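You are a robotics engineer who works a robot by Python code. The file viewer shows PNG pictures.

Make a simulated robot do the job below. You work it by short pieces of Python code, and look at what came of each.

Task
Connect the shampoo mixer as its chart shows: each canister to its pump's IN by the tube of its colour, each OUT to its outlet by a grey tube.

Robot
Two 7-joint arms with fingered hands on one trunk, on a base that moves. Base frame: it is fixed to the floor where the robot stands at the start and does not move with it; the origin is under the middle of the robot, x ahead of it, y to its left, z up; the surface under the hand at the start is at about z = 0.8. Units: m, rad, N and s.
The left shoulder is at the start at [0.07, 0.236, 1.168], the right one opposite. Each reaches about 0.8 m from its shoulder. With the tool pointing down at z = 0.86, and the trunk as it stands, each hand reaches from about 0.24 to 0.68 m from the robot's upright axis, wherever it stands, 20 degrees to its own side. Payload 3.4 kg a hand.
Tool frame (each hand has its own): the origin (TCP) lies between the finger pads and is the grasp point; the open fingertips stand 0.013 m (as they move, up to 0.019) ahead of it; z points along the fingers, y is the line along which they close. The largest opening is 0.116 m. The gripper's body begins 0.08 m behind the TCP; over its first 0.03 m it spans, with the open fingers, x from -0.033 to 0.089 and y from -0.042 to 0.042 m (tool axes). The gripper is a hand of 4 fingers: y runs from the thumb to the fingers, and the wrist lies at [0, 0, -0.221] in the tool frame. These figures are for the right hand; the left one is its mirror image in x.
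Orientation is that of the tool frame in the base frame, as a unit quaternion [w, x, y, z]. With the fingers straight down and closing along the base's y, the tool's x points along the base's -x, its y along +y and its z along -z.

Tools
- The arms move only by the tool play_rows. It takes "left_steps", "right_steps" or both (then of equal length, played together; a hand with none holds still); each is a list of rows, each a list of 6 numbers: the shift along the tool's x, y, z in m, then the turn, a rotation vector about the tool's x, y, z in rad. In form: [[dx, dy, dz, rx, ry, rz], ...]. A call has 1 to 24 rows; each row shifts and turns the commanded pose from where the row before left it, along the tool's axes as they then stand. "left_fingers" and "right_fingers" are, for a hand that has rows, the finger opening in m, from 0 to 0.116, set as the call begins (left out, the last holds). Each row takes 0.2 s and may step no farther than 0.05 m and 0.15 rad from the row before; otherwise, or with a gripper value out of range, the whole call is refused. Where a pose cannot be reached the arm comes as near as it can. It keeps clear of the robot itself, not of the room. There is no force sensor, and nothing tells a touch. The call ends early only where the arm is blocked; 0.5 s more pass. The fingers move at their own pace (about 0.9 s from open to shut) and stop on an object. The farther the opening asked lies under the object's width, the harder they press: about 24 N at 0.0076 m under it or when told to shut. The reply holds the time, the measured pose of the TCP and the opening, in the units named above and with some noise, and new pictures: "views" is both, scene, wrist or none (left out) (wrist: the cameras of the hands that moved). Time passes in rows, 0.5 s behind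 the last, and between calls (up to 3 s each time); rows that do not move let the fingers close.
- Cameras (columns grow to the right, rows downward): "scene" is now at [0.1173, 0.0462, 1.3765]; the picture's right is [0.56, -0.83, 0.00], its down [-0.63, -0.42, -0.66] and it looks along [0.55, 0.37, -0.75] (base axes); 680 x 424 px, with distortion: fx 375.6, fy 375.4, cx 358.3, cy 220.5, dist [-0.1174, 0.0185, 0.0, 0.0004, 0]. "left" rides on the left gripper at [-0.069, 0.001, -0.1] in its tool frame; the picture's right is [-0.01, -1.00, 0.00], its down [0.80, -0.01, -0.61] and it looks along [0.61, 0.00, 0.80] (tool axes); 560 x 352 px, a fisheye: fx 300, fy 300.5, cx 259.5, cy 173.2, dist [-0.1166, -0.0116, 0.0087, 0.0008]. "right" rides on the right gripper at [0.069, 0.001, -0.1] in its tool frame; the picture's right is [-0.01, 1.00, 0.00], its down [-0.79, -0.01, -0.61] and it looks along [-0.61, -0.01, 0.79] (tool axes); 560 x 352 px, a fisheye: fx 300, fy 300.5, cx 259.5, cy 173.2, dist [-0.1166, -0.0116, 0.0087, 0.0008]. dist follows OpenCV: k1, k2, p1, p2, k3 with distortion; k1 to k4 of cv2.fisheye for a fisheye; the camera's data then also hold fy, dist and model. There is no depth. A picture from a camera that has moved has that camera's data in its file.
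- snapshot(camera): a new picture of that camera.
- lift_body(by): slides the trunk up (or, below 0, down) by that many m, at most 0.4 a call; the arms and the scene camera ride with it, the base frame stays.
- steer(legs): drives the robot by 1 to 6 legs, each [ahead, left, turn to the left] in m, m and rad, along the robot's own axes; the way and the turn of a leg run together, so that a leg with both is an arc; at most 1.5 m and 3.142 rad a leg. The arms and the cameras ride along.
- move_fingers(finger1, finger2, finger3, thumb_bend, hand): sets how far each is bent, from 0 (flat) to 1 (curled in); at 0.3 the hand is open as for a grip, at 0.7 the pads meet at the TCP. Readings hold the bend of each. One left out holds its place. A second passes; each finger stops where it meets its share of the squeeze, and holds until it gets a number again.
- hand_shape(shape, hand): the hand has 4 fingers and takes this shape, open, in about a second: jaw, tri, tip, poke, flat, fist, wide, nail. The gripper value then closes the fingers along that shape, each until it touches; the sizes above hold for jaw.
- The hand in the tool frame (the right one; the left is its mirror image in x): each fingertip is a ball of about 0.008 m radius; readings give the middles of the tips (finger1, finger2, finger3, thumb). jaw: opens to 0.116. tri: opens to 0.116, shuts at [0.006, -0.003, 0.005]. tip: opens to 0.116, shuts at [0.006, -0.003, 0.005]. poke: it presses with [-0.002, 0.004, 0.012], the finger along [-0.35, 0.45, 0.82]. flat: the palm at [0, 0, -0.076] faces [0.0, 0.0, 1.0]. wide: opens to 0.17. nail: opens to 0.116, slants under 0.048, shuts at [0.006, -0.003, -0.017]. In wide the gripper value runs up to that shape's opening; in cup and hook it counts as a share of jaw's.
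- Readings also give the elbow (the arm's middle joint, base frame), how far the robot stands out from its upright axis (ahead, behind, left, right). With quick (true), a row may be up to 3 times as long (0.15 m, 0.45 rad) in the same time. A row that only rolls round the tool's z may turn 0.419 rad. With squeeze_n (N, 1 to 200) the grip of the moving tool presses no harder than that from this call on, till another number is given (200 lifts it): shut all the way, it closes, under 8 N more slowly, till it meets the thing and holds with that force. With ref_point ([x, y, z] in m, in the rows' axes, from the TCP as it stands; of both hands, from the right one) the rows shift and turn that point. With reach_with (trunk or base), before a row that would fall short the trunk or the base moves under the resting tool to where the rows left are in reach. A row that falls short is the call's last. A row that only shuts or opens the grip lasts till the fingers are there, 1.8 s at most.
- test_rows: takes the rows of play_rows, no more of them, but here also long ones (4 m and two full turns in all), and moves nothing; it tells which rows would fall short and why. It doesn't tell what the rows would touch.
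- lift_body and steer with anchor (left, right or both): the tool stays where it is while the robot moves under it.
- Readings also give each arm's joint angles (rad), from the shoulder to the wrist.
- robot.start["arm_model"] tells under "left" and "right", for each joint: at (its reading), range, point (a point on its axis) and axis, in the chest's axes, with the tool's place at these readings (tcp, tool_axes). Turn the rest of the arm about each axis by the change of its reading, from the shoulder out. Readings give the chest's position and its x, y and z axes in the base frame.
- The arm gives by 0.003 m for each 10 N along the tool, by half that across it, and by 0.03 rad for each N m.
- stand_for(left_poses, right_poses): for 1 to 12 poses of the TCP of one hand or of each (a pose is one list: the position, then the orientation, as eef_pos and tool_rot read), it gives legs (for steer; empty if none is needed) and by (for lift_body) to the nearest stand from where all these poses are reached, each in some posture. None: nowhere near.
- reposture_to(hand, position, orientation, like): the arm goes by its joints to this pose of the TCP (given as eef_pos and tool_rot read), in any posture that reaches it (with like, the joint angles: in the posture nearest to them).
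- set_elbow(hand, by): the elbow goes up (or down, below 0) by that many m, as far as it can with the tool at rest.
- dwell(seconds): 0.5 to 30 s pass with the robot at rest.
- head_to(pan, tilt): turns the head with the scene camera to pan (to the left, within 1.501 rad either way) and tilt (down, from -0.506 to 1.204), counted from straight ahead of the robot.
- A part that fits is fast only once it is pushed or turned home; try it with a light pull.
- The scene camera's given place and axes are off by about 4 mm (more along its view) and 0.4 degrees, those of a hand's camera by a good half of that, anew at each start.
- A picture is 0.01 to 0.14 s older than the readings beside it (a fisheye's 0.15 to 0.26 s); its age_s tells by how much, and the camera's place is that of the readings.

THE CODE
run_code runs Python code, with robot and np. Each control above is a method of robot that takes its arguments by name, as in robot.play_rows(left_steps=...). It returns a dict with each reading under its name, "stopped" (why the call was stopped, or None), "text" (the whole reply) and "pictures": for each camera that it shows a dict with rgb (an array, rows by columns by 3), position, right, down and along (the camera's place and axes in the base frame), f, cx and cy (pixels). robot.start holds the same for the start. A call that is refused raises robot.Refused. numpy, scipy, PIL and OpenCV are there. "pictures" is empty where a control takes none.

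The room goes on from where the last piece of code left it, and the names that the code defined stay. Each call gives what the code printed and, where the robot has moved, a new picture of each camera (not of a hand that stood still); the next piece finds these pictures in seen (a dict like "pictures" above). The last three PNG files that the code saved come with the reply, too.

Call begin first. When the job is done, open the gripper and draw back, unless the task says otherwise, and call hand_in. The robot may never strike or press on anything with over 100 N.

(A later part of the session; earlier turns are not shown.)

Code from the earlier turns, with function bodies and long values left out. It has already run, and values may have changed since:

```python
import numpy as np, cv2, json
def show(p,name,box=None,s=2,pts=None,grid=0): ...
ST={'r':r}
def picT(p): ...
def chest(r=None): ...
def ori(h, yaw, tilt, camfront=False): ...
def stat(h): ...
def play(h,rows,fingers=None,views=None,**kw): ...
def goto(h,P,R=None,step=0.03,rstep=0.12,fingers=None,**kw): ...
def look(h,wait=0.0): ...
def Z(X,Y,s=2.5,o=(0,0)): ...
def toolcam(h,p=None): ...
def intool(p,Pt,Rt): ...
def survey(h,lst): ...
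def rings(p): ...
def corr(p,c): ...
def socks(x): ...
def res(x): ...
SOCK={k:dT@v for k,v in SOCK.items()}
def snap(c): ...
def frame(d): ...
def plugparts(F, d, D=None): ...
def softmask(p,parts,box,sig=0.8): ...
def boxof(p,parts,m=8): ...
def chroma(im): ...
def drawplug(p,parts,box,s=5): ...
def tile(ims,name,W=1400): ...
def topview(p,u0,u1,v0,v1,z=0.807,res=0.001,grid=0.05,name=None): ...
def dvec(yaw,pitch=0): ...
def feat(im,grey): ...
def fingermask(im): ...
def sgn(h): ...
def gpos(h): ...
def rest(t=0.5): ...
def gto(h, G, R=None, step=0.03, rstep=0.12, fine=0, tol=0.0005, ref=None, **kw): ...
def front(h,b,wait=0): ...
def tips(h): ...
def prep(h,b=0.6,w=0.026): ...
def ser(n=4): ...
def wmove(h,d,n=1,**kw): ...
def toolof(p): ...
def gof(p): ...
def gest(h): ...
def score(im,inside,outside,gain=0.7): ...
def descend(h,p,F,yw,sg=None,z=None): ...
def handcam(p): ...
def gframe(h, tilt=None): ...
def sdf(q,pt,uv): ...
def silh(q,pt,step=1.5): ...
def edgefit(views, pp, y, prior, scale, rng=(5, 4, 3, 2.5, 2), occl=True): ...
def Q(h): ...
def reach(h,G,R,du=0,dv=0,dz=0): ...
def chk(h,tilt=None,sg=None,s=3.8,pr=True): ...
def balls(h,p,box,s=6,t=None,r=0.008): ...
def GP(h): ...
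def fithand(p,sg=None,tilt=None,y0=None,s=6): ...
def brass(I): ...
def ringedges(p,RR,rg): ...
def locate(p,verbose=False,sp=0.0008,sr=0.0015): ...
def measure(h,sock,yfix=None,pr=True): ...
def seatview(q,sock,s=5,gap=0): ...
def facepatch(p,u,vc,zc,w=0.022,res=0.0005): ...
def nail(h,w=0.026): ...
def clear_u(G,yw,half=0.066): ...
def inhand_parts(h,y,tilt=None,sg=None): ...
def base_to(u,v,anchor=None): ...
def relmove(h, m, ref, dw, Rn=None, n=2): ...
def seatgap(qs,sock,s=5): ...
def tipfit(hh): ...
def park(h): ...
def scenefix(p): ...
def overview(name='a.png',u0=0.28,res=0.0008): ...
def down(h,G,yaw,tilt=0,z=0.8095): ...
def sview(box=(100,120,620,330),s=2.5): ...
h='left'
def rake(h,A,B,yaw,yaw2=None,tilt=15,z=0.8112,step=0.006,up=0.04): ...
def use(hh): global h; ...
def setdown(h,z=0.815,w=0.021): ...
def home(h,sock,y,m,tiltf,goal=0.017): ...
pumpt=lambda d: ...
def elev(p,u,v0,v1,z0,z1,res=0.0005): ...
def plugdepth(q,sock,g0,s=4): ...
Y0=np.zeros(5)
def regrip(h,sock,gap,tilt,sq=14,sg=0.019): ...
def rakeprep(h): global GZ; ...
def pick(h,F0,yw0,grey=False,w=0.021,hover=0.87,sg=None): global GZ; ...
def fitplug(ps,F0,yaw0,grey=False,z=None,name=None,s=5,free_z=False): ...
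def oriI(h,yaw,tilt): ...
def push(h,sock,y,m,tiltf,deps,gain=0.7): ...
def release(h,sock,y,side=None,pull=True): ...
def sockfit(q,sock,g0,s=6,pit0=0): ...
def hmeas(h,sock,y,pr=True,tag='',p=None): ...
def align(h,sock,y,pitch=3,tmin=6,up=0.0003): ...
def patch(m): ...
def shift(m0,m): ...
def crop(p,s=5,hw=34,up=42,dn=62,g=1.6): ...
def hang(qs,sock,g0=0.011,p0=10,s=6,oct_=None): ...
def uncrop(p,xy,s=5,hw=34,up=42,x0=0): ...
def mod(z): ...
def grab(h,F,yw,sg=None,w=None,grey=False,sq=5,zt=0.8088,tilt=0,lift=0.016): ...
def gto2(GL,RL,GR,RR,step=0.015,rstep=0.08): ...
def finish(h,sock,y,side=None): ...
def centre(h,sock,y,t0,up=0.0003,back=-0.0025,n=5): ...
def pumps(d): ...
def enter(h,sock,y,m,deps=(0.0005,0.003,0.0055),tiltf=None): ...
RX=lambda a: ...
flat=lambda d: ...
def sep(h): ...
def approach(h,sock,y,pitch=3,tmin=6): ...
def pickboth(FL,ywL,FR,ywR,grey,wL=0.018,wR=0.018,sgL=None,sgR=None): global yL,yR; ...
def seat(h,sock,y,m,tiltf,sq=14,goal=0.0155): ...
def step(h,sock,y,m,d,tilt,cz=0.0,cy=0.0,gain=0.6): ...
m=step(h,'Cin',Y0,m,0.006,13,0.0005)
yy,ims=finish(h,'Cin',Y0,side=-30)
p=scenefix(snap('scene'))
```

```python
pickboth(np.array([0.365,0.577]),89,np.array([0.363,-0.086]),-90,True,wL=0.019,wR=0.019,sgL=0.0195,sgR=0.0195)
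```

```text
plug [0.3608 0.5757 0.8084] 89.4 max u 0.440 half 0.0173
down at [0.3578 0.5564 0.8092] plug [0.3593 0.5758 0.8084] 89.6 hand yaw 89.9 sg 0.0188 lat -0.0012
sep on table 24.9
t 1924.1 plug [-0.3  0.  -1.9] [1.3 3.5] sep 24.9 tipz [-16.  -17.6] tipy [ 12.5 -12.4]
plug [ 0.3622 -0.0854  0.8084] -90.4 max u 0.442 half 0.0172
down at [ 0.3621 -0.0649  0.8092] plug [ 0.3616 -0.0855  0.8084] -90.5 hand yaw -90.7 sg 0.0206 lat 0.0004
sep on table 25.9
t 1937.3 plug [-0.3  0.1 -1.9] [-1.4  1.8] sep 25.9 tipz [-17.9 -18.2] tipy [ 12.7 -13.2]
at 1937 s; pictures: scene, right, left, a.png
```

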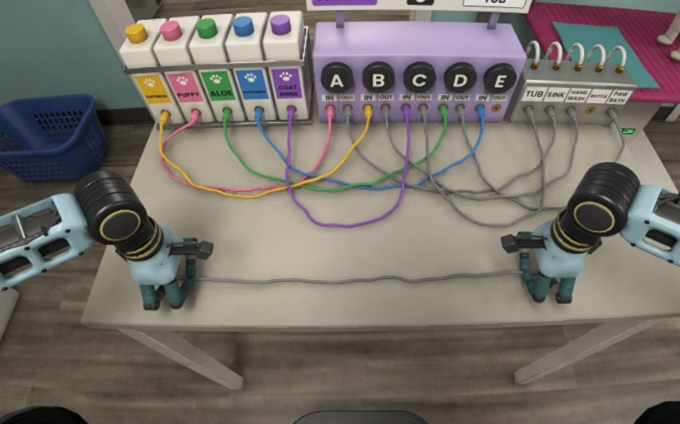

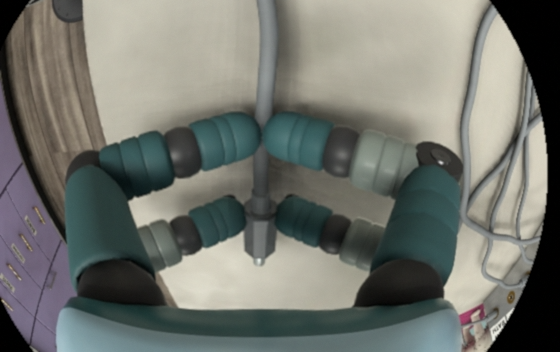

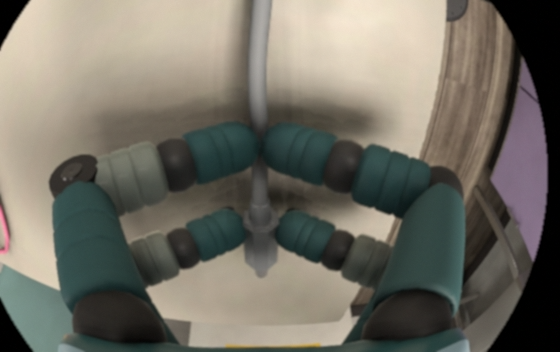

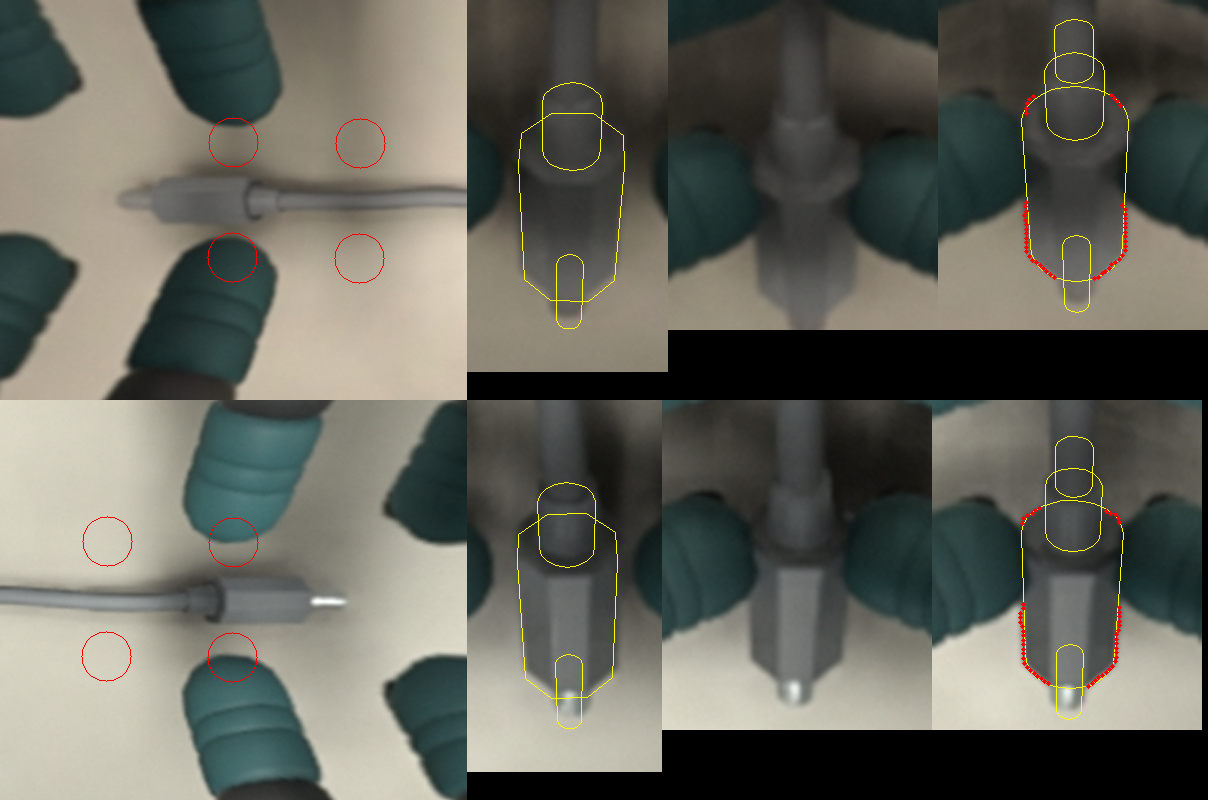

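```python
ST['sg']=0.0198
gto2((0.365,0.548,0.93),ori('left',84,0),(0.37,-0.055,0.93),ori('right',-80,0),step=0.015)
gto2((0.39,0.52,0.95),ori('left',80,0),(0.45,-0.055,0.95),ori('right',-55,0),step=0.02)
base_to(0.11,0.06); rest(); print(gpos('left'),gpos('right'))
gto2((0.47,0.25,0.92),ori('left',72,0),(0.63,-0.262,0.92),ori('right',-15,3),step=0.015); rest()
print(reach('right',(0.711,SOCK['Bottle'][1],0.845),ori('right',0,5)))
use('right'); ROLL=0
gto(h,(0.640,SOCK['Bottle'][1],0.865),oriI(h,0,4),step=0.012,rstep=0.06); rest()
fits=[chk(h,0) for i in range(3)]; y=np.median([f[1] for f in fits],0)
m,ims=approach(h,'Bottle',y,pitch=1.5,tmin=3); tile([fits[-1][4]]+ims,'a.png'); print(sep('left'))
```

```text
base [0.1088 0.0633 1.1679] 0.001
[0.4957 0.3406 0.9501] [ 0.5602 -0.2343  0.9476]
(array([ 1.13,  0.75, -1.2 ,  1.14,  1.22, -1.4 , -1.22]), np.float64(0.0001), array([ 0.38, -0.34,  1.08]))
t 1950.1 plug [-0.3 -0.  -1.1] [-1.1 -0.8] sep 25.9 tipz [-17.9 -18.2] tipy [ 12.7 -13.2]
t 1950.1 plug [-0.3 -0.  -1.1] [-1.2 -0.7] sep 25.9 tipz [-17.9 -18.2] tipy [ 12.7 -13.2]
t 1950.1 plug [-0.3  0.  -1. ] [-1.2 -0.7] sep 25.9 tipz [-17.9 -18.2] tipy [ 12.7 -13.2]
a0 depth -3.3 tip [0.5 0.8] C [ 0.5 -0.6] tilt 3.1 edges 109 sep 25.9
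a1 depth -1.7 tip [0.  0.3] C [-0.1 -1. ] tilt 3.0 edges 104 sep 25.9
24.9
at 1961 s; pictures: scene, right, left, a.png
```

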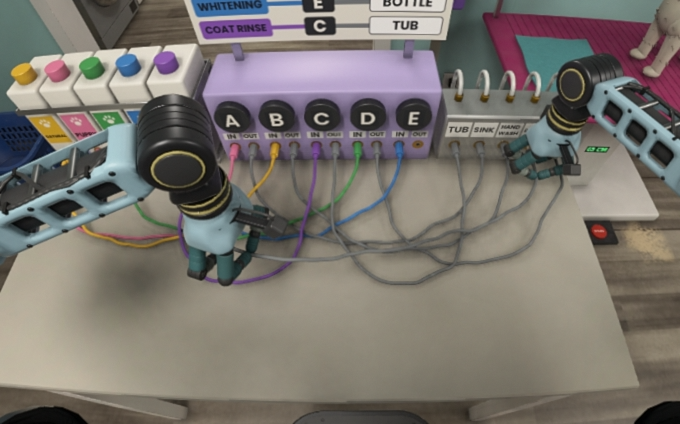

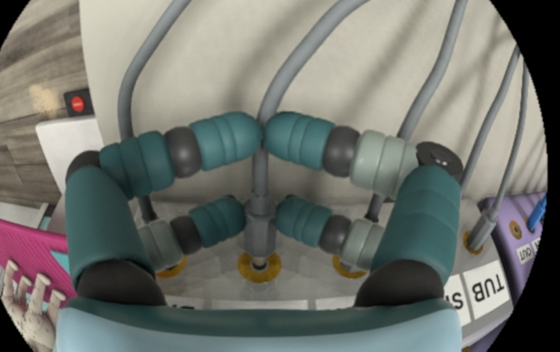

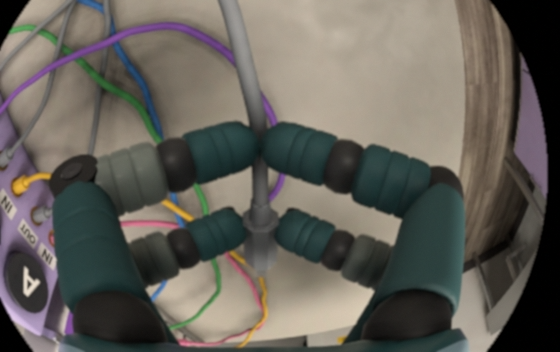

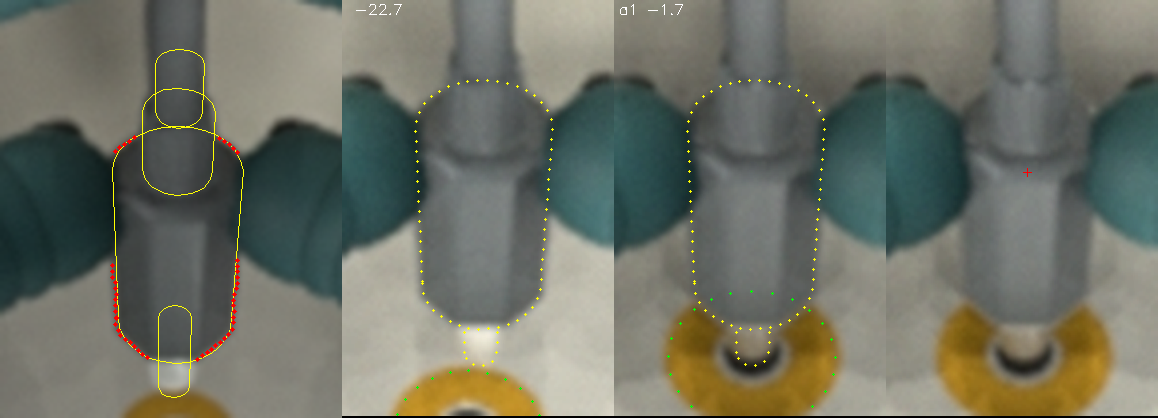

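```python
gto('left',(0.47,0.215,0.92),None,step=0.01); rest()
m=centre(h,'Bottle',y,3)
m,ims,ok=seat(h,'Bottle',y,m,lambda d:4.5); print(ok)
if ok and m['dep']>0.014:
    yy,im2=finish(h,'Bottle',y,side=-30); ims=ims[-2:]+im2
tile(ims,'a.png'); print(sep('left'))
```

```text
a0 depth -3.1 tip [1.1 1.2] C [ 1.  -0.1] tilt 3.0 edges 105 sep 25.9
a1 depth -2.1 tip [-0.5  0.2] C [-0.6 -1.2] tilt 3.0 edges 107 sep 25.9
p0 depth -0.5 tip [-0.1  0.5] C [-0.2 -1.1] tilt 3.4 edges 104 sep 25.9
   shift (np.int64(0), np.int64(0), 0.98)
p3 depth 2.7 tip [-1.2  1. ] C [-1.  -0.6] tilt 3.4 edges 90 sep 25.9
   shift (np.int64(0), np.int64(0), 0.94)
p6 depth 5.9 tip [0.8 0.8] C [ 0.6 -1. ] tilt 3.8 edges 79 sep 25.9
   shift (np.int64(0), np.int64(0), 0.96)
sq depth 5.9 tip [0.6 0.6] C [ 0.5 -1.2] tilt 3.7 edges 73 sep 24.8
p8 depth 6.9 tip [-0.4  1.1] C [-0.2 -1. ] tilt 4.2 edges 73 sep 24.8
   shift (np.int64(0), np.int64(0), 0.99)
p10 depth 8.4 tip [-0.8  2. ] C [-1.  -0.4] tilt 4.8 edges 72 sep 24.8
   shift (np.int64(0), np.int64(0), 0.97)
p12 depth 11.9 tip [0.1 2. ] C [ 0.2 -0.2] tilt 4.5 edges 72 sep 24.8
p14 depth 14.0 tip [-0.1  2.1] C [ 0.  -0.2] tilt 4.6 edges 68 sep 24.8
p17 depth 14.9 tip [0.1 2.1] C [-0.1 -0.3] tilt 4.7 edges 68 sep 24.8
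p18 depth 15.7 tip [0.1 2.3] C [0.2 0.1] tilt 4.3 edges 69 sep 24.8
   shift (np.int64(0), np.int64(-2), 0.85)
True
pull: hand came back -0.2 of 5 mm
Bottle gap mm -0.2 yaw,pitch [-1.4  0.8] edges [60, 54]
24.9
at 1997 s; pictures: scene, right, left, a.png
```

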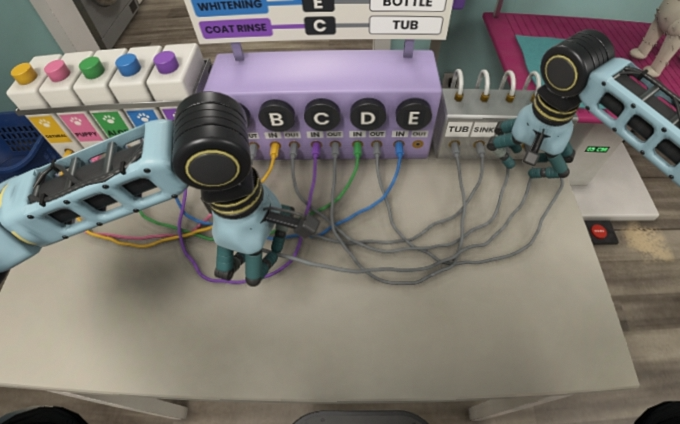

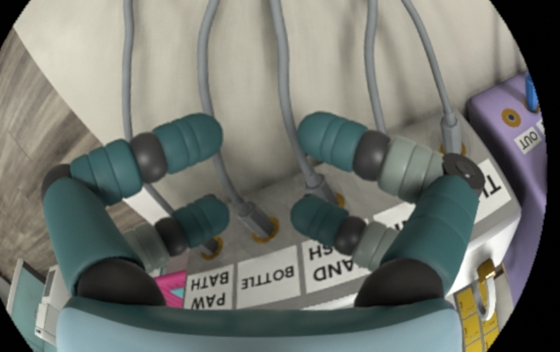

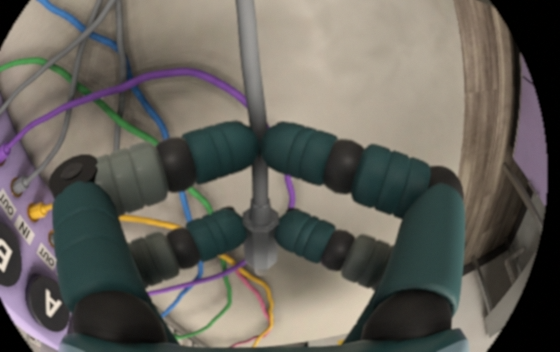

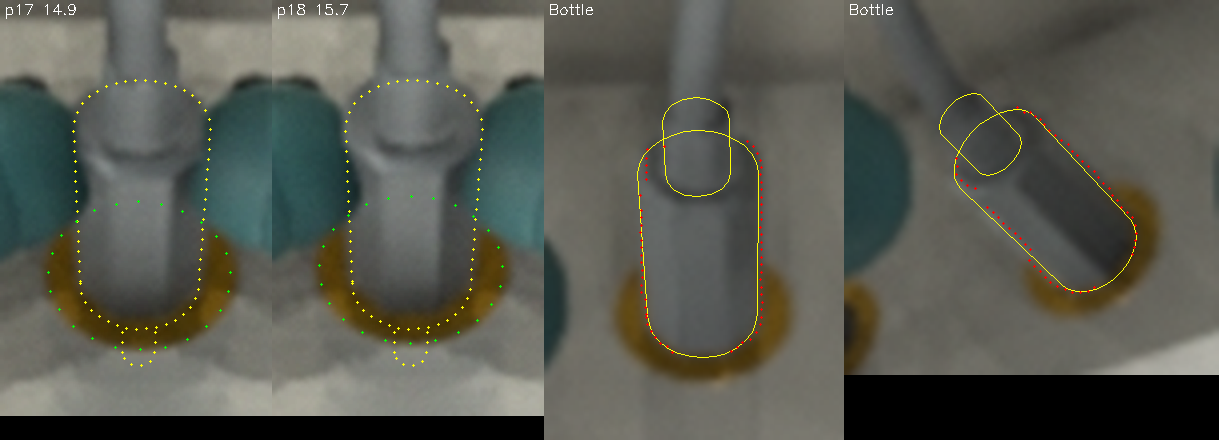

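```python
gto('right',(0.58,-0.26,0.97),None)
use('left')
gto('left',(0.48,0.16,0.90),ori('left',75,0),step=0.012)
base_to(0.01,0.06); rest(); print(gpos('left'))
gto('left',(0.385,0.155,0.835),ori('left',78,0),step=0.01); rest()
print(sep('left'))
print(reach('right',(0.385,0.155,0.81),ori('right',78,0),0,0.1),reach('right',(0.385,0.155,0.91),ori('right',78,0),-0.02,0.14))
```

```text
base [0.0128 0.06   1.1678] 0.001
[0.3853 0.1609 0.8975]
24.9
(array([ 1.1 ,  0.41, -1.56,  1.83,  1.1 , -1.51, -1.5 ]), np.float64(0.0001), array([ 0.31, -0.16,  1.05])) (array([ 1.22,  0.55, -1.38,  1.97,  1.3 , -1.69, -1.56]), np.float64(0.0001), array([ 0.3 , -0.16,  1.08]))
at 2009 s; pictures: scene, right, left
```

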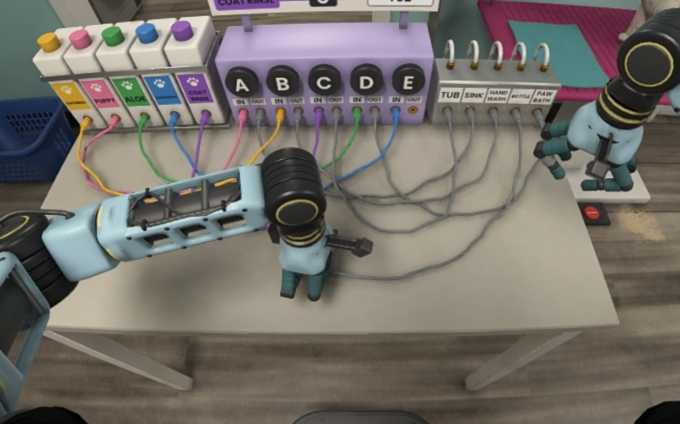

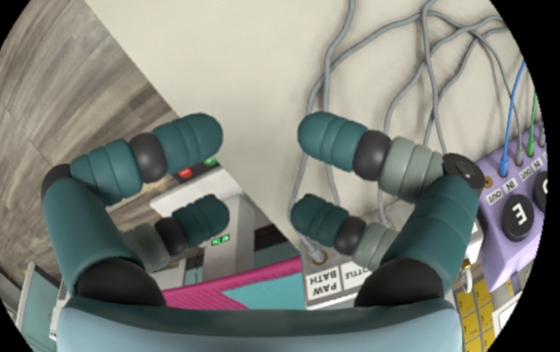

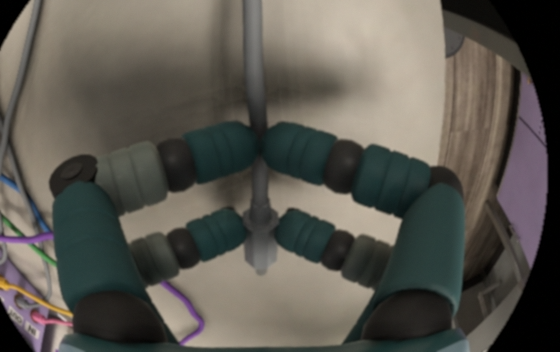

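```python
setdown('left',z=0.811,w=0.021); wmove('left',(0,0,0.05),3); rest()
p=snap('left'); F,yw,ims=fitplug(p,(0.389,0.173),79,grey=True,s=4); print(F,yw); tile(ims,'a.png')
park('left'); base_to(0.0,0.19); rest()
```

```text
[0.3902 0.1766 0.8084] 80.71435725289564
base [-0.001   0.191   1.1694] -0.002
at 2021 s; pictures: scene, right, left, a.png
```

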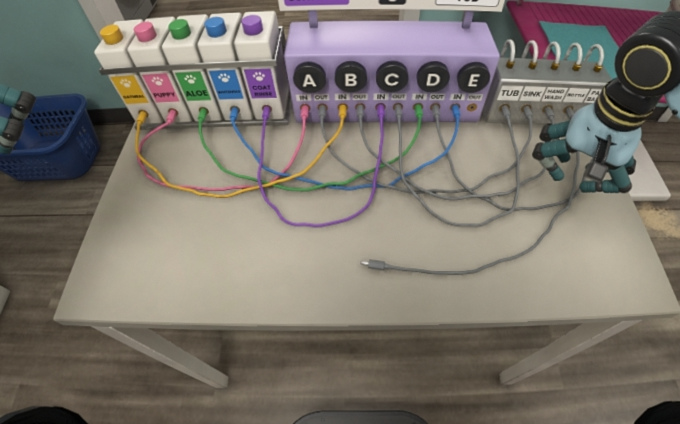

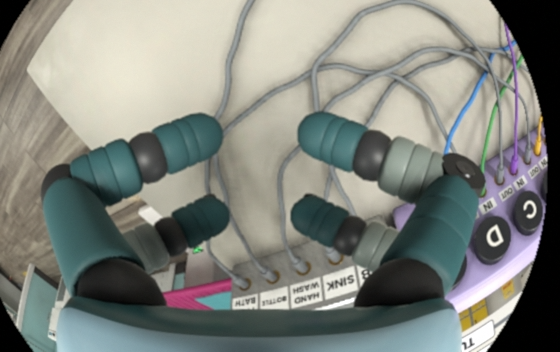

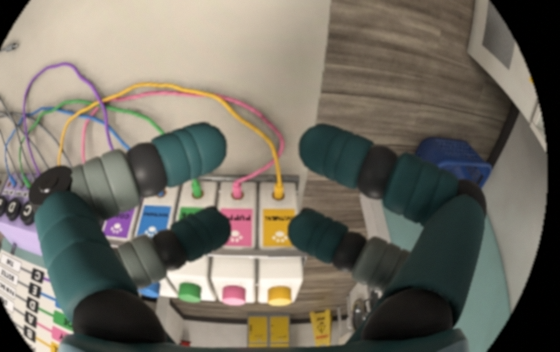

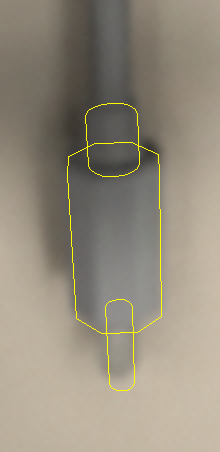

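```python
gto('right',(0.45,0.0,0.95),ori('right',25,0),step=0.035,rstep=0.1)
F,yw=pick('right',F,yw,grey=True,w=0.019); stat('right')
```

```text
plug [0.3874 0.1759 0.8084] 81.1 max u 0.463 half 0.0181
right P [0.3816 0.1367 0.8527] z [-0.0059  0.0058 -1.    ] x [-0.1601 -0.9871 -0.0048] w 0.0196 q [1.117, 0.511, -1.407, 1.93, 1.183, -1.637, -1.611] t 2030.4
at 2030 s; pictures: scene, right, a.png
```

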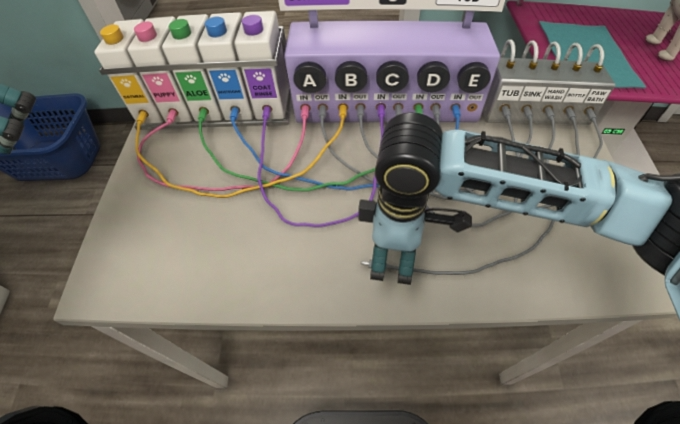

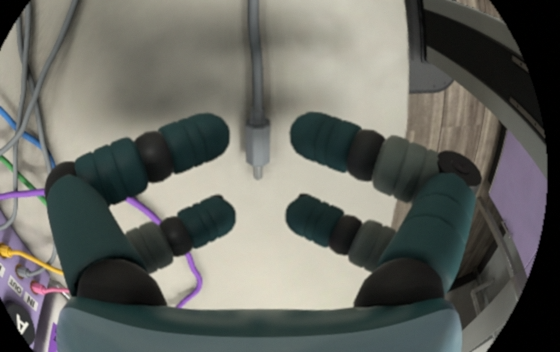

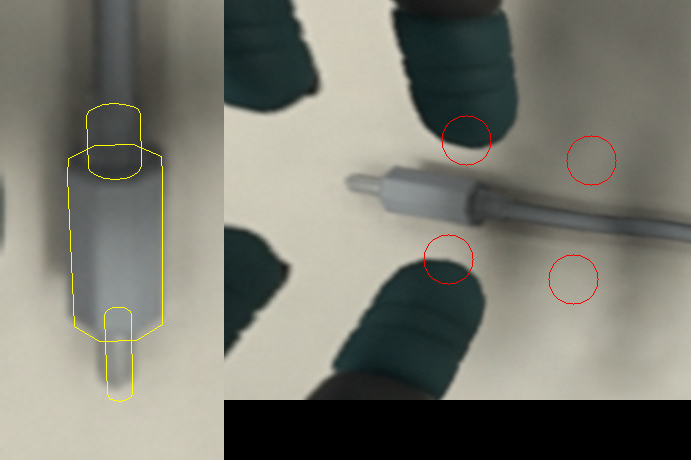

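```python
y=grab('right',F,yw,grey=True,sg=0.0195)
```

```text
down at [0.3845 0.1582 0.8092] plug [0.387  0.1757 0.8084] 81.2 hand yaw 81.3 sg 0.0173 lat 0.0002
sep on table 25.7
t 2038.2 plug [-0.4  0.  -2.6] [-0.5  4. ] sep 25.7 tipz [-18.3 -17.7] tipy [ 12.4 -13.3]
at 2038 s; pictures: scene, right, a.png
```

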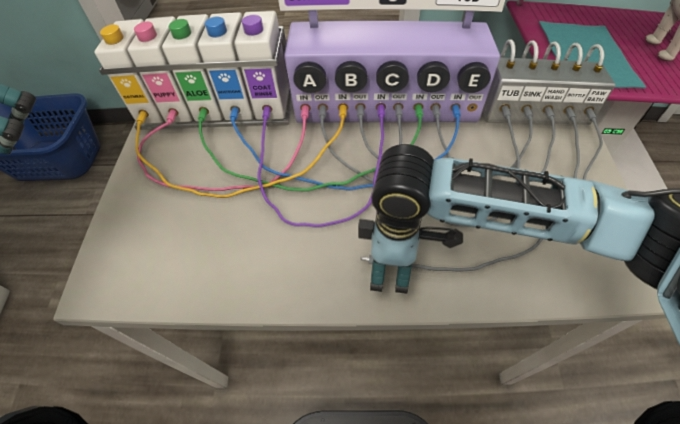

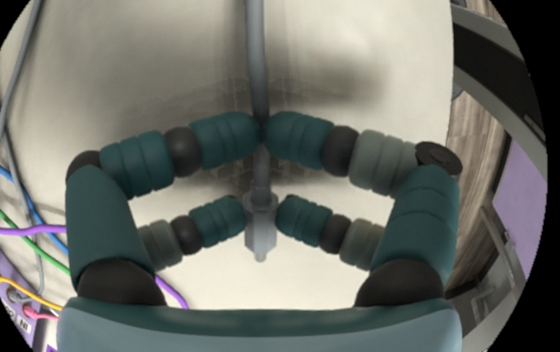

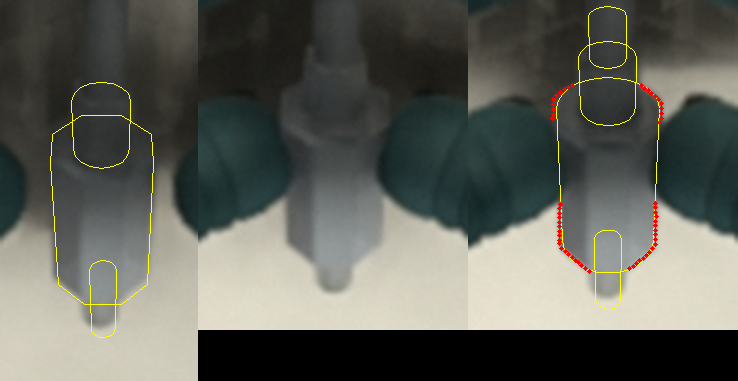

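```python
ST['sg']=0.0162
gto(h,(0.40,0.15,0.88),ori(h,72,0),step=0.012,rstep=0.06)
gto(h,(0.47,0.09,0.92),ori(h,40,0),step=0.012,rstep=0.06)
base_to(0.125,0.13); rest(); print(gpos(h),sep(h))
ROLL=16
print(reach('right',(0.713,SOCK['Eout'][1],0.845),oriI('right',0,21)))
gto(h,(0.62,-0.03,0.90),ori(h,8,3),step=0.012,rstep=0.06)
gto(h,(0.640,SOCK['Eout'][1],0.864),oriI(h,0,6),step=0.012,rstep=0.05); rest()
fits=[chk(h,0) for i in range(3)]; y=np.median([f[1] for f in fits],0)
m,ims=approach(h,'Eout',y); tile([fits[-1][4]]+ims,'a.png')
```

```text
base [0.1236 0.1304 1.1686] -0.001
[0.5924 0.0285 0.918 ] 25.7
(array([ 0.91,  0.75, -1.11,  1.55,  1.07, -1.08, -0.81]), np.float64(0.0), array([ 0.37, -0.28,  1.04]))
t 2050.7 plug [-0.2  0.2 -1.5] [-0.8  0.9] sep 25.7 tipz [-18.3 -17.7] tipy [ 12.4 -13.3]
t 2050.7 plug [-0.2  0.1 -1.5] [-0.7  1.2] sep 25.7 tipz [-18.3 -17.7] tipy [ 12.4 -13.3]
t 2050.7 plug [-0.2  0.2 -1.5] [-0.8  1.1] sep 25.7 tipz [-18.3 -17.7] tipy [ 12.4 -13.3]
a0 depth -3.2 tip [-1.1  0.8] C [-0.  -2.7] tilt 5.9 edges 103 sep 25.7
a1 depth -2.6 tip [0.6 0.6] C [ 1.7 -3. ] tilt 5.9 edges 108 sep 25.7
a2 depth -1.5 tip [ 0.1 -0.5] C [ 1.2 -4.1] tilt 5.9 edges 106 sep 25.7
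a3 depth -2.5 tip [-0.2 -0.1] C [ 0.8 -3.6] tilt 5.9 edges 102 sep 25.7
at 2059 s; pictures: scene, right, left, a.png
```

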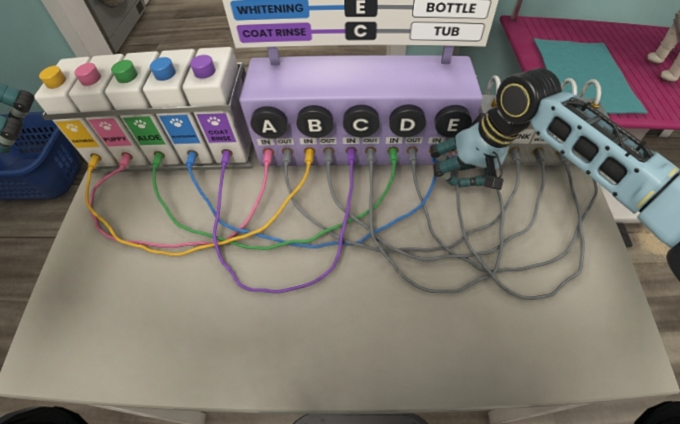

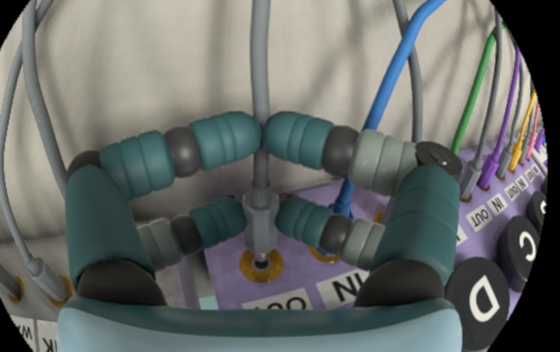

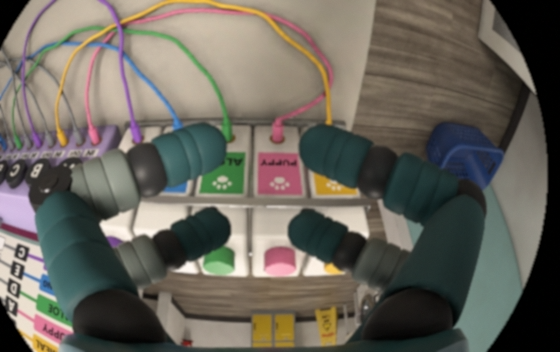

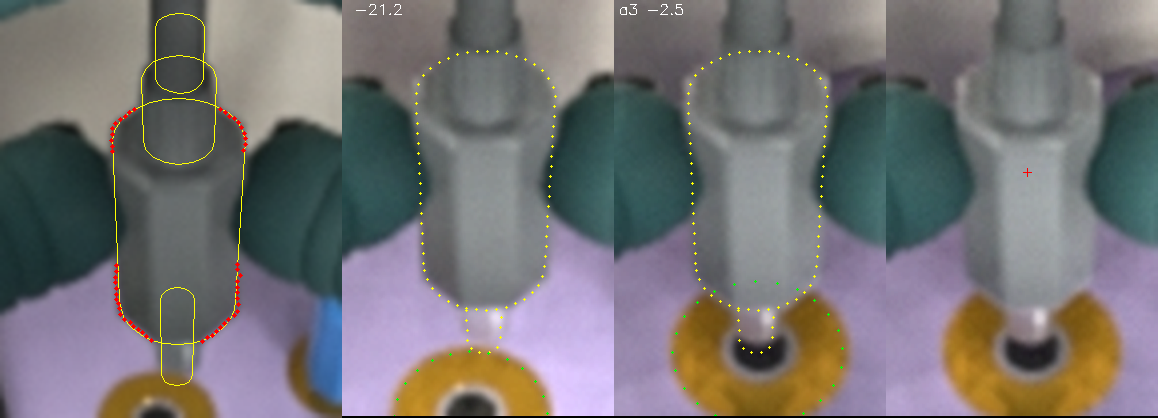

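```python
ST['sg']=0.0156; y=np.array([-0.0002,0.0001,-0.0007,-0.5,-1.2])
m=centre(h,'Eout',y,6); tile([m['im'],crop(m['p'],6)],'a.png')
```

```text
a0 depth -2.0 tip [-0.   0.8] C [ 0.8 -1.6] tilt 6.0 edges 101 sep 25.7
at 2061 s; pictures: scene, a.png
```

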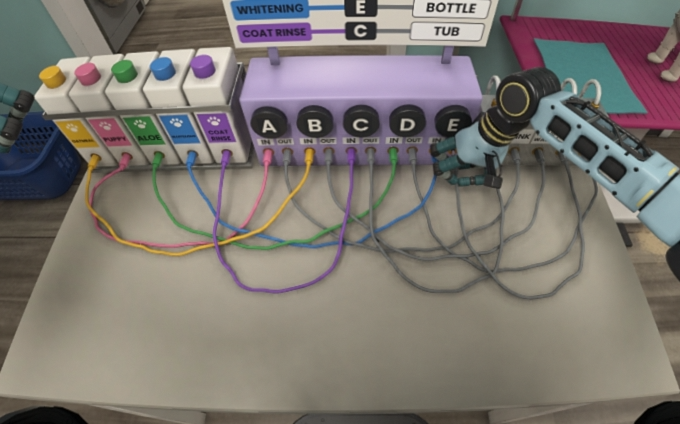

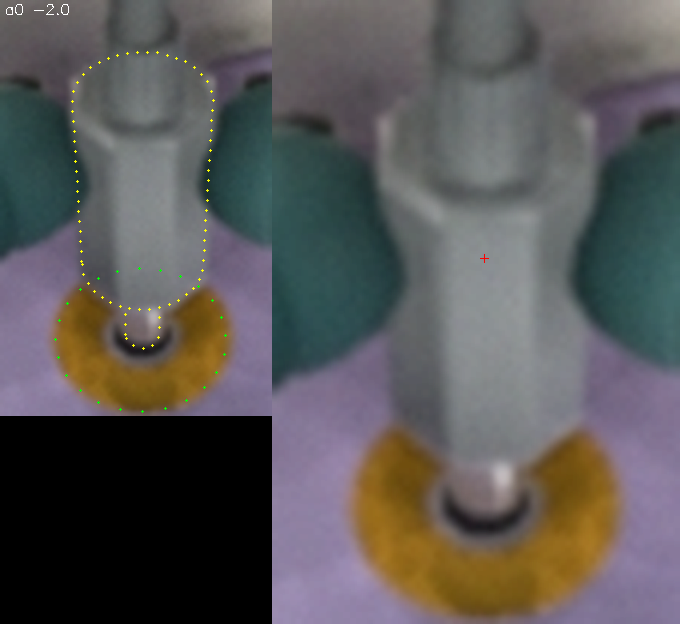

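```python
m,ims,ok=seat(h,'Eout',y,m,lambda d:min(22,max(6,1100*(d+0.0185-ST['sg'])+1)),goal=0.015); print(ok)
if ok and m['dep']>0.014:
    yy,im2=finish(h,'Eout',y,side=-30); ims=ims[-2:]+im2
tile(ims,'a.png')
```

```text
p0 depth -0.0 tip [-0.2  1. ] C [ 0.4 -1.6] tilt 6.2 edges 106 sep 25.7
   shift (np.int64(0), np.int64(0), 0.99)
p3 depth 1.7 tip [0.  0.3] C [ 0.9 -2.4] tilt 6.5 edges 107 sep 25.7
   shift (np.int64(0), np.int64(0), 0.99)
p6 depth 3.2 tip [-0.6  1.9] C [ 0.6 -2.2] tilt 9.3 edges 99 sep 25.7
   shift (np.int64(0), np.int64(0), 0.98)
sq depth 3.2 tip [-0.8  1.9] C [ 0.4 -2.2] tilt 9.3 edges 97 sep 23.5
p8 depth 7.0 tip [-0.8  4.7] C [ 0.9 -0.9] tilt 12.4 edges 96 sep 23.5
   shift (np.int64(0), np.int64(1), 0.92)
p10 depth 8.8 tip [-1.3  6.7] C [ 0.7 -0.2] tilt 15.0 edges 89 sep 23.5
   shift (np.int64(0), np.int64(1), 0.8)
p12 depth 10.8 tip [-2.1  8.3] C [0.1 0.3] tilt 17.3 edges 89 sep 23.5
p14 depth 15.6 tip [-3.1 10.4] C [-0.3  0.8] tilt 20.6 edges 81 sep 23.5
   shift (np.int64(-6), np.int64(-12), 0.53)
True
pull: hand came back 0.8 of 5 mm
Eout gap mm -0.1 yaw,pitch [0.3 2.2] edges [57, 56]
at 2081 s; pictures: scene, right, a.png
```

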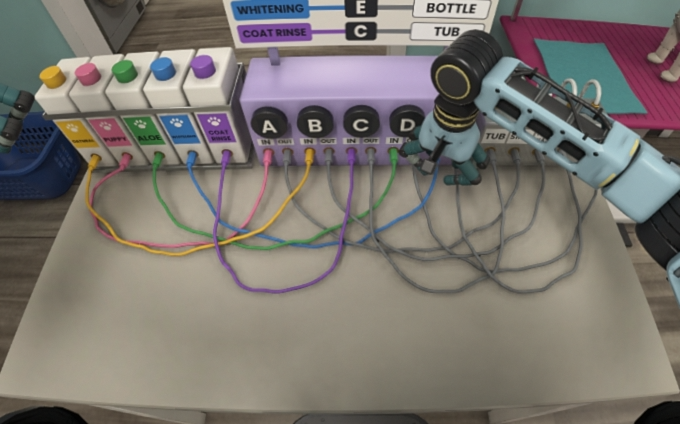

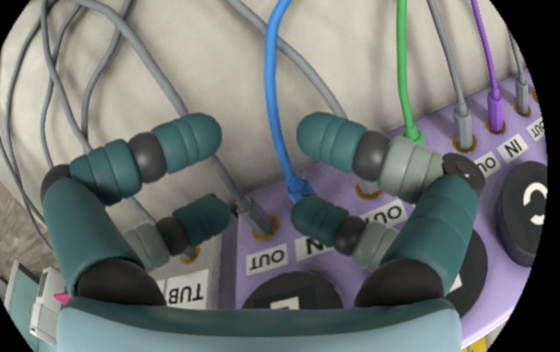

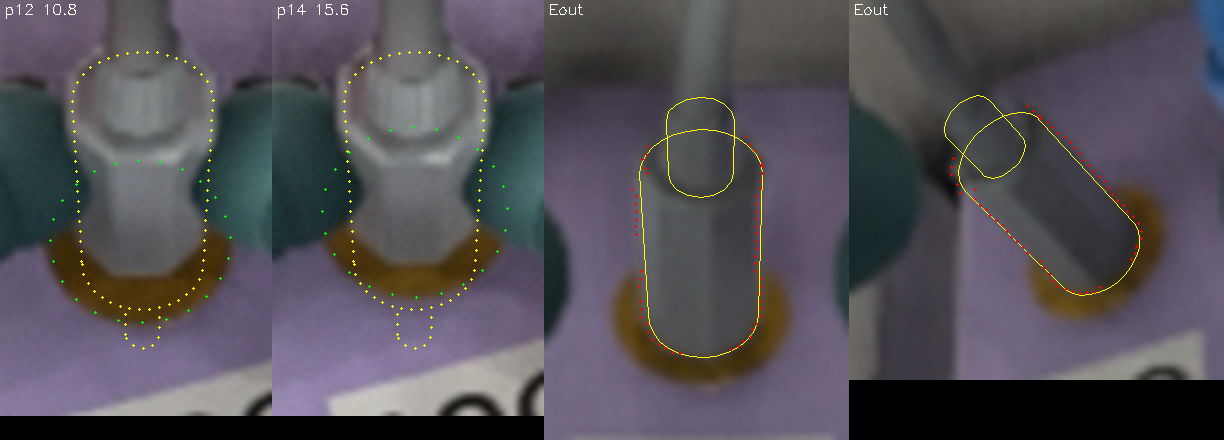

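```python
ROLL=0; RES={}; IMS={}
def verify(hh,socks,side):
    use(hh); Q1={}; Q2={}
    g=gpos(hh); gto(hh,(min(g[0],0.65),g[1],max(g[2],0.90)),None)
    gto(hh,(0.65,SOCK[socks[0]][1],0.90),ori(hh,0,5),step=0.03)
    play(hh,[[0]*6],fingers=0.03)
    for s in socks:
        gto(hh,(0.680,SOCK[s][1],0.886),ori(hh,0,5),step=0.02); rest(); Q1[s]=locate(snap(hh))
    g=gpos(hh); gto(hh,(0.655,g[1],0.895),None)
    for s in socks[::-1]:
        gto(hh,(0.660,SOCK[s][1]-np.sign(side)*0.036,0.895),ori(hh,side,5),step=0.02); rest(); Q2[s]=locate(snap(hh))
    g=gpos(hh); gto(hh,(0.60,g[1],0.95),None)
    for s in socks:
        RES[s],IMS[s]=seatgap([Q1[s],Q2[s]],s,s=3)
    return Q1,Q2
A=['Paw','Bottle','Hand','Sink','Tub','Eout','Ein','Dout','Din','Cout']
QA=verify('right',A,-30); tile(sum([IMS[s] for s in A],[]),'a.png')
```

```text
Paw gap mm 0.2 yaw,pitch [-0.8 -0.9] edges [61, 54]
Bottle gap mm -0.0 yaw,pitch [-1.3  0.8] edges [58, 53]
Hand gap mm -0.3 yaw,pitch [-1.5  1.9] edges [58, 56]
Sink gap mm -0.3 yaw,pitch [-0.8  2.2] edges [61, 55]
Tub gap mm 0.2 yaw,pitch [2.2 3. ] edges [56, 57]
Eout gap mm 0.3 yaw,pitch [-0.6  1. ] edges [49, 55]
Ein gap mm -0.3 yaw,pitch [0.3 1.4] edges [63, 56]
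Dout gap mm -0.2 yaw,pitch [-0.9  4.3] edges [57, 49]
Din gap mm 0.1 yaw,pitch [-0.5 -0.2] edges [29, 24]
Cout gap mm 0.1 yaw,pitch [1.7 0.3] edges [64, 44]
at 2120 s; pictures: scene, right, a.png
```

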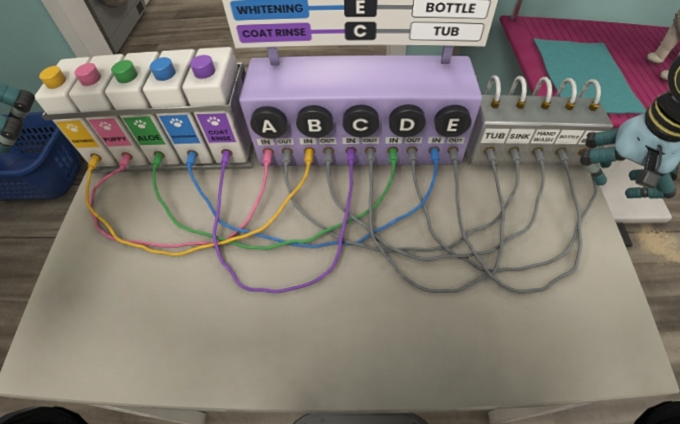

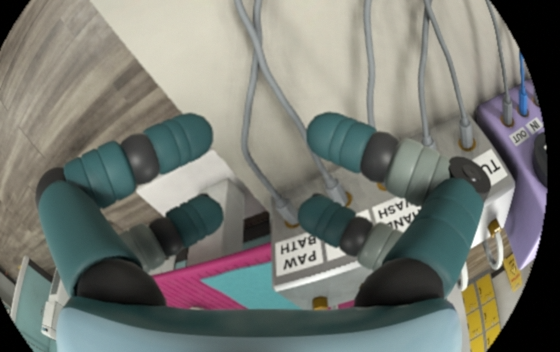

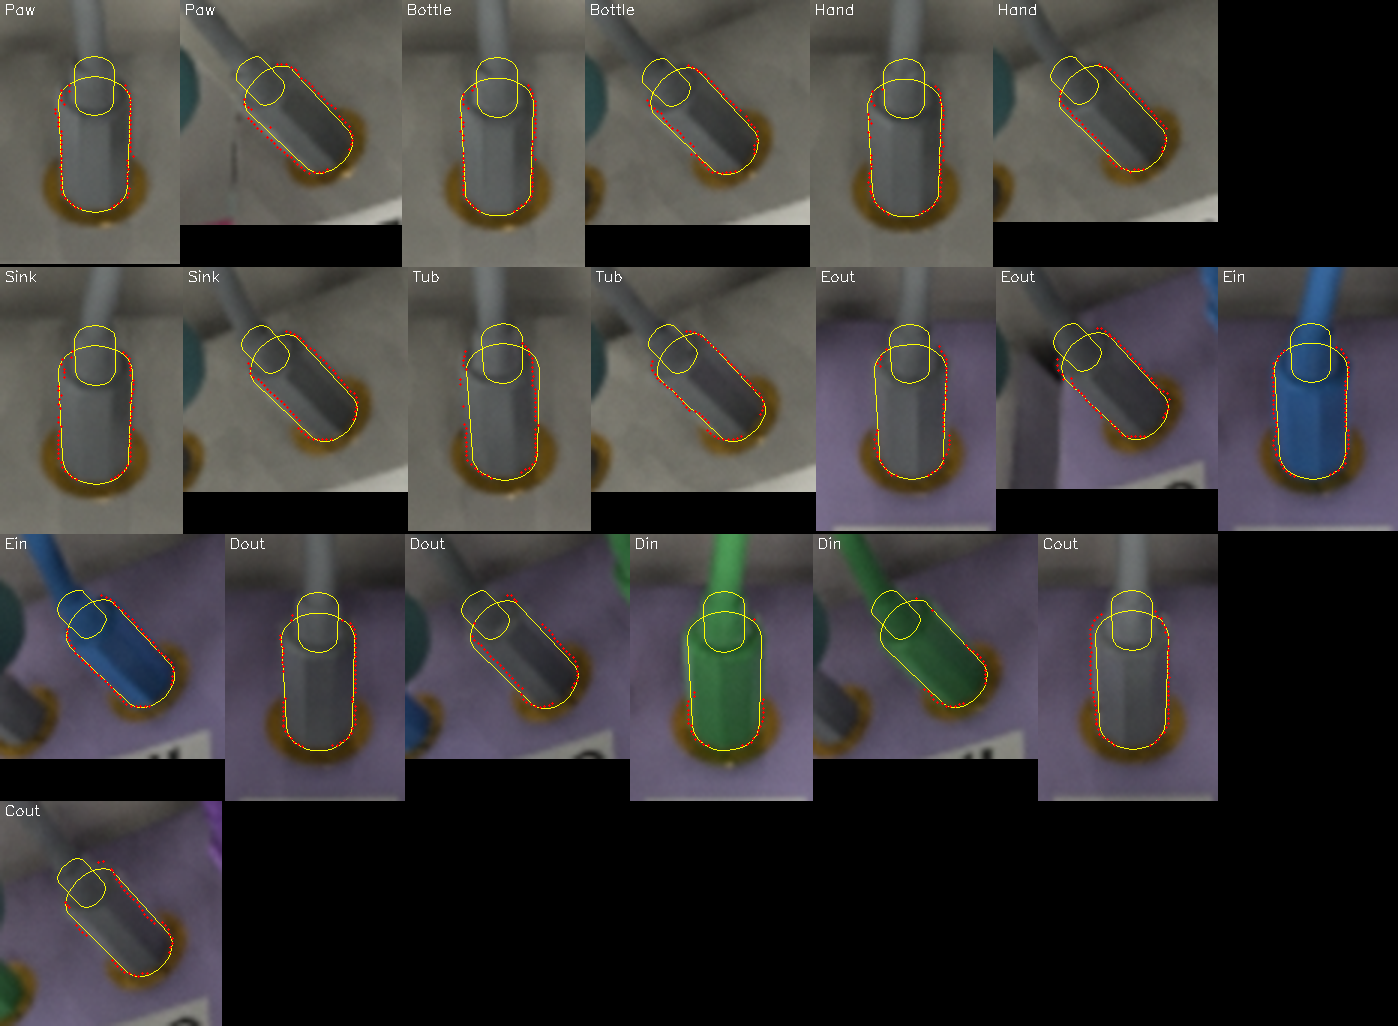

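```python
gto('right',(0.56,-0.15,0.97),ori('right',0,5)); base_to(0.135,0.285); rest()
B=['Cin','Bout','Bin','Aout']; QB=verify('right',B,-30); park('right')
gto('left',(0.58,0.64,0.97),ori('left',0,5),step=0.04)
C_=['Oat','Puppy','Aloe','White','Coat','Ain']; QC=verify('left',C_,30)
tile(sum([IMS[s] for s in B+C_],[]),'a.png')
```

```text
base [0.1339 0.2859 1.1696] -0.002
Cin gap mm -0.3 yaw,pitch [ 0.7 -0.2] edges [62, 56]
Bout gap mm -0.2 yaw,pitch [1.6 0.8] edges [61, 41]
Bin gap mm 0.2 yaw,pitch [0.3 1.8] edges [58, 48]
Aout gap mm -0.1 yaw,pitch [2.3 4.7] edges [62, 39]
Oat gap mm 0.0 yaw,pitch [1.2 1.2] edges [57, 57]
Puppy gap mm -0.6 yaw,pitch [ 0.4 -0.2] edges [64, 57]
Aloe gap mm -0.0 yaw,pitch [0.6 2. ] edges [64, 59]
White gap mm -0.4 yaw,pitch [0.2 2.5] edges [65, 58]
Coat gap mm 0.0 yaw,pitch [-0.  -0.6] edges [63, 57]
Ain gap mm 0.2 yaw,pitch [1.3 2.6] edges [57, 53]
at 2174 s; pictures: scene, right, left, a.png
```

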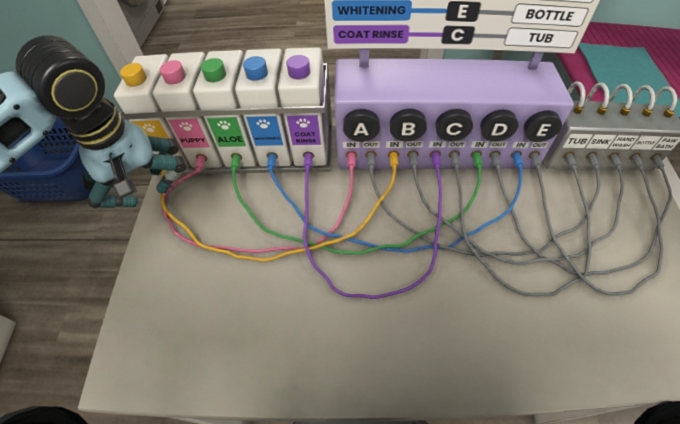

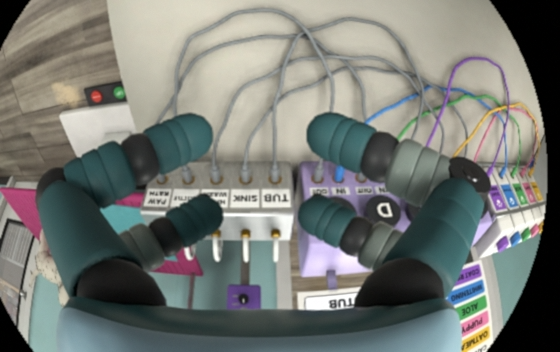

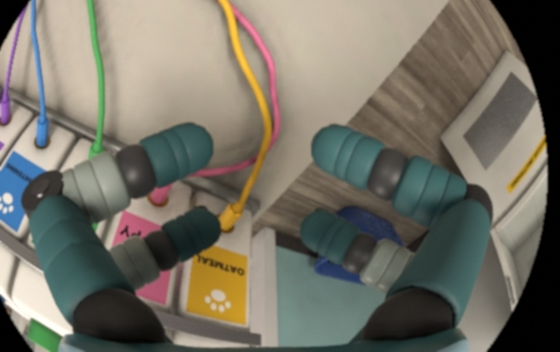

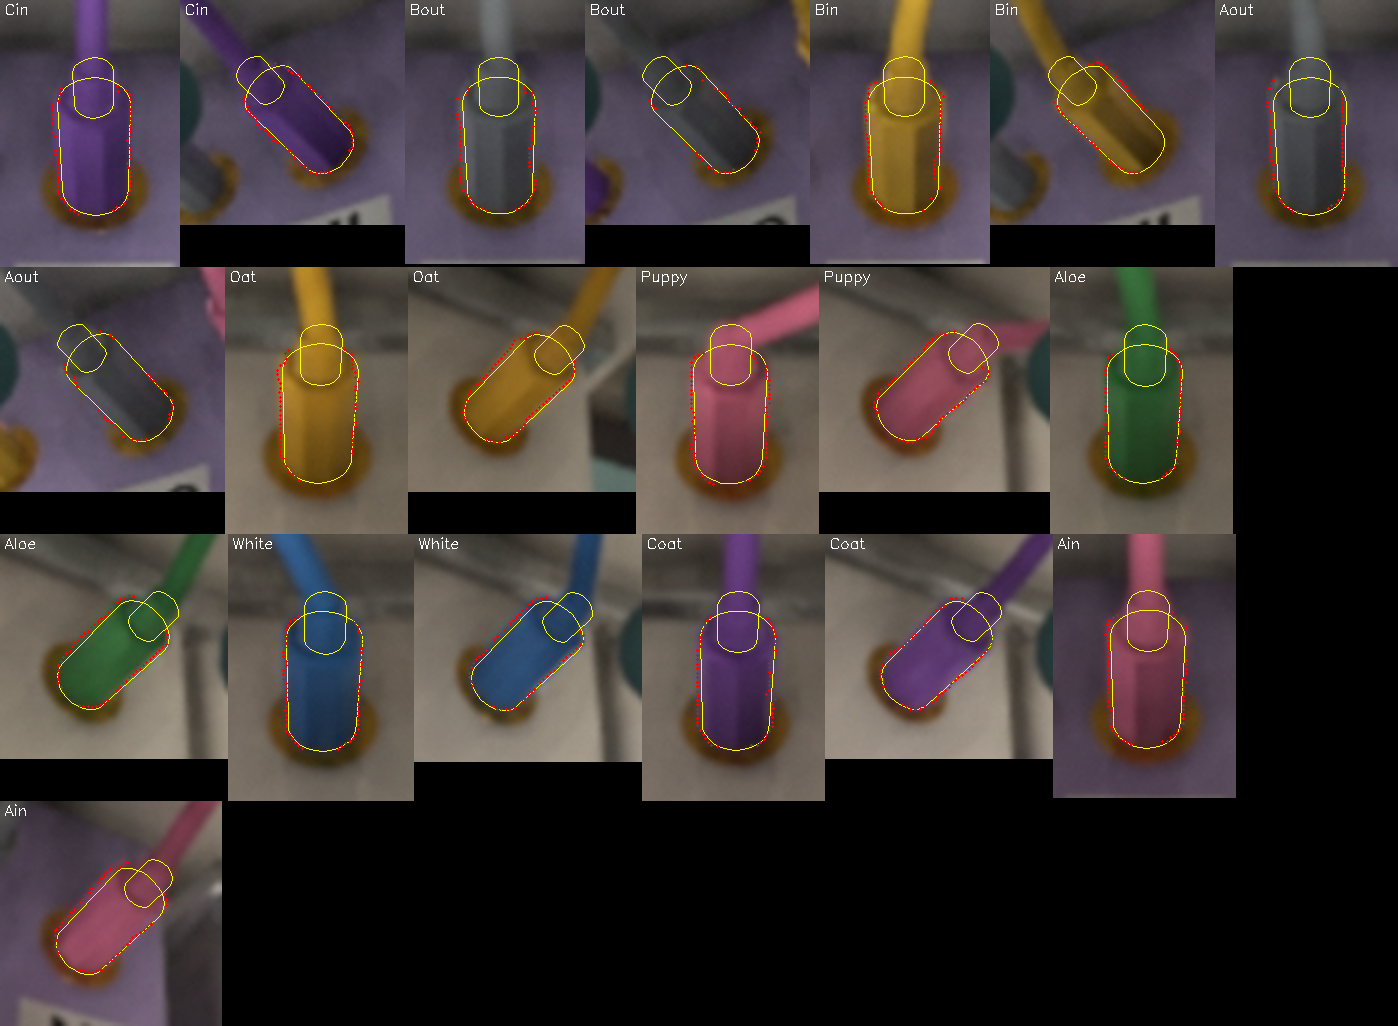

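```python
gto('left',(0.61,0.61,0.96),ori('left',0,0)); play('left',[[0]*6],fingers=0.06); rest(0.8); p=locate(snap('left'))
a=topview(p,0.48,0.74,0.44,0.74,z=0.806,res=0.0004,grid=0.02); ps=scenefix(snap('scene')); b=show(ps,None,(110,120,330,290),3.4); tile([a,b],'a.png',W=1600)
```

```text
at 2177 s; pictures: scene, left, a.png
```

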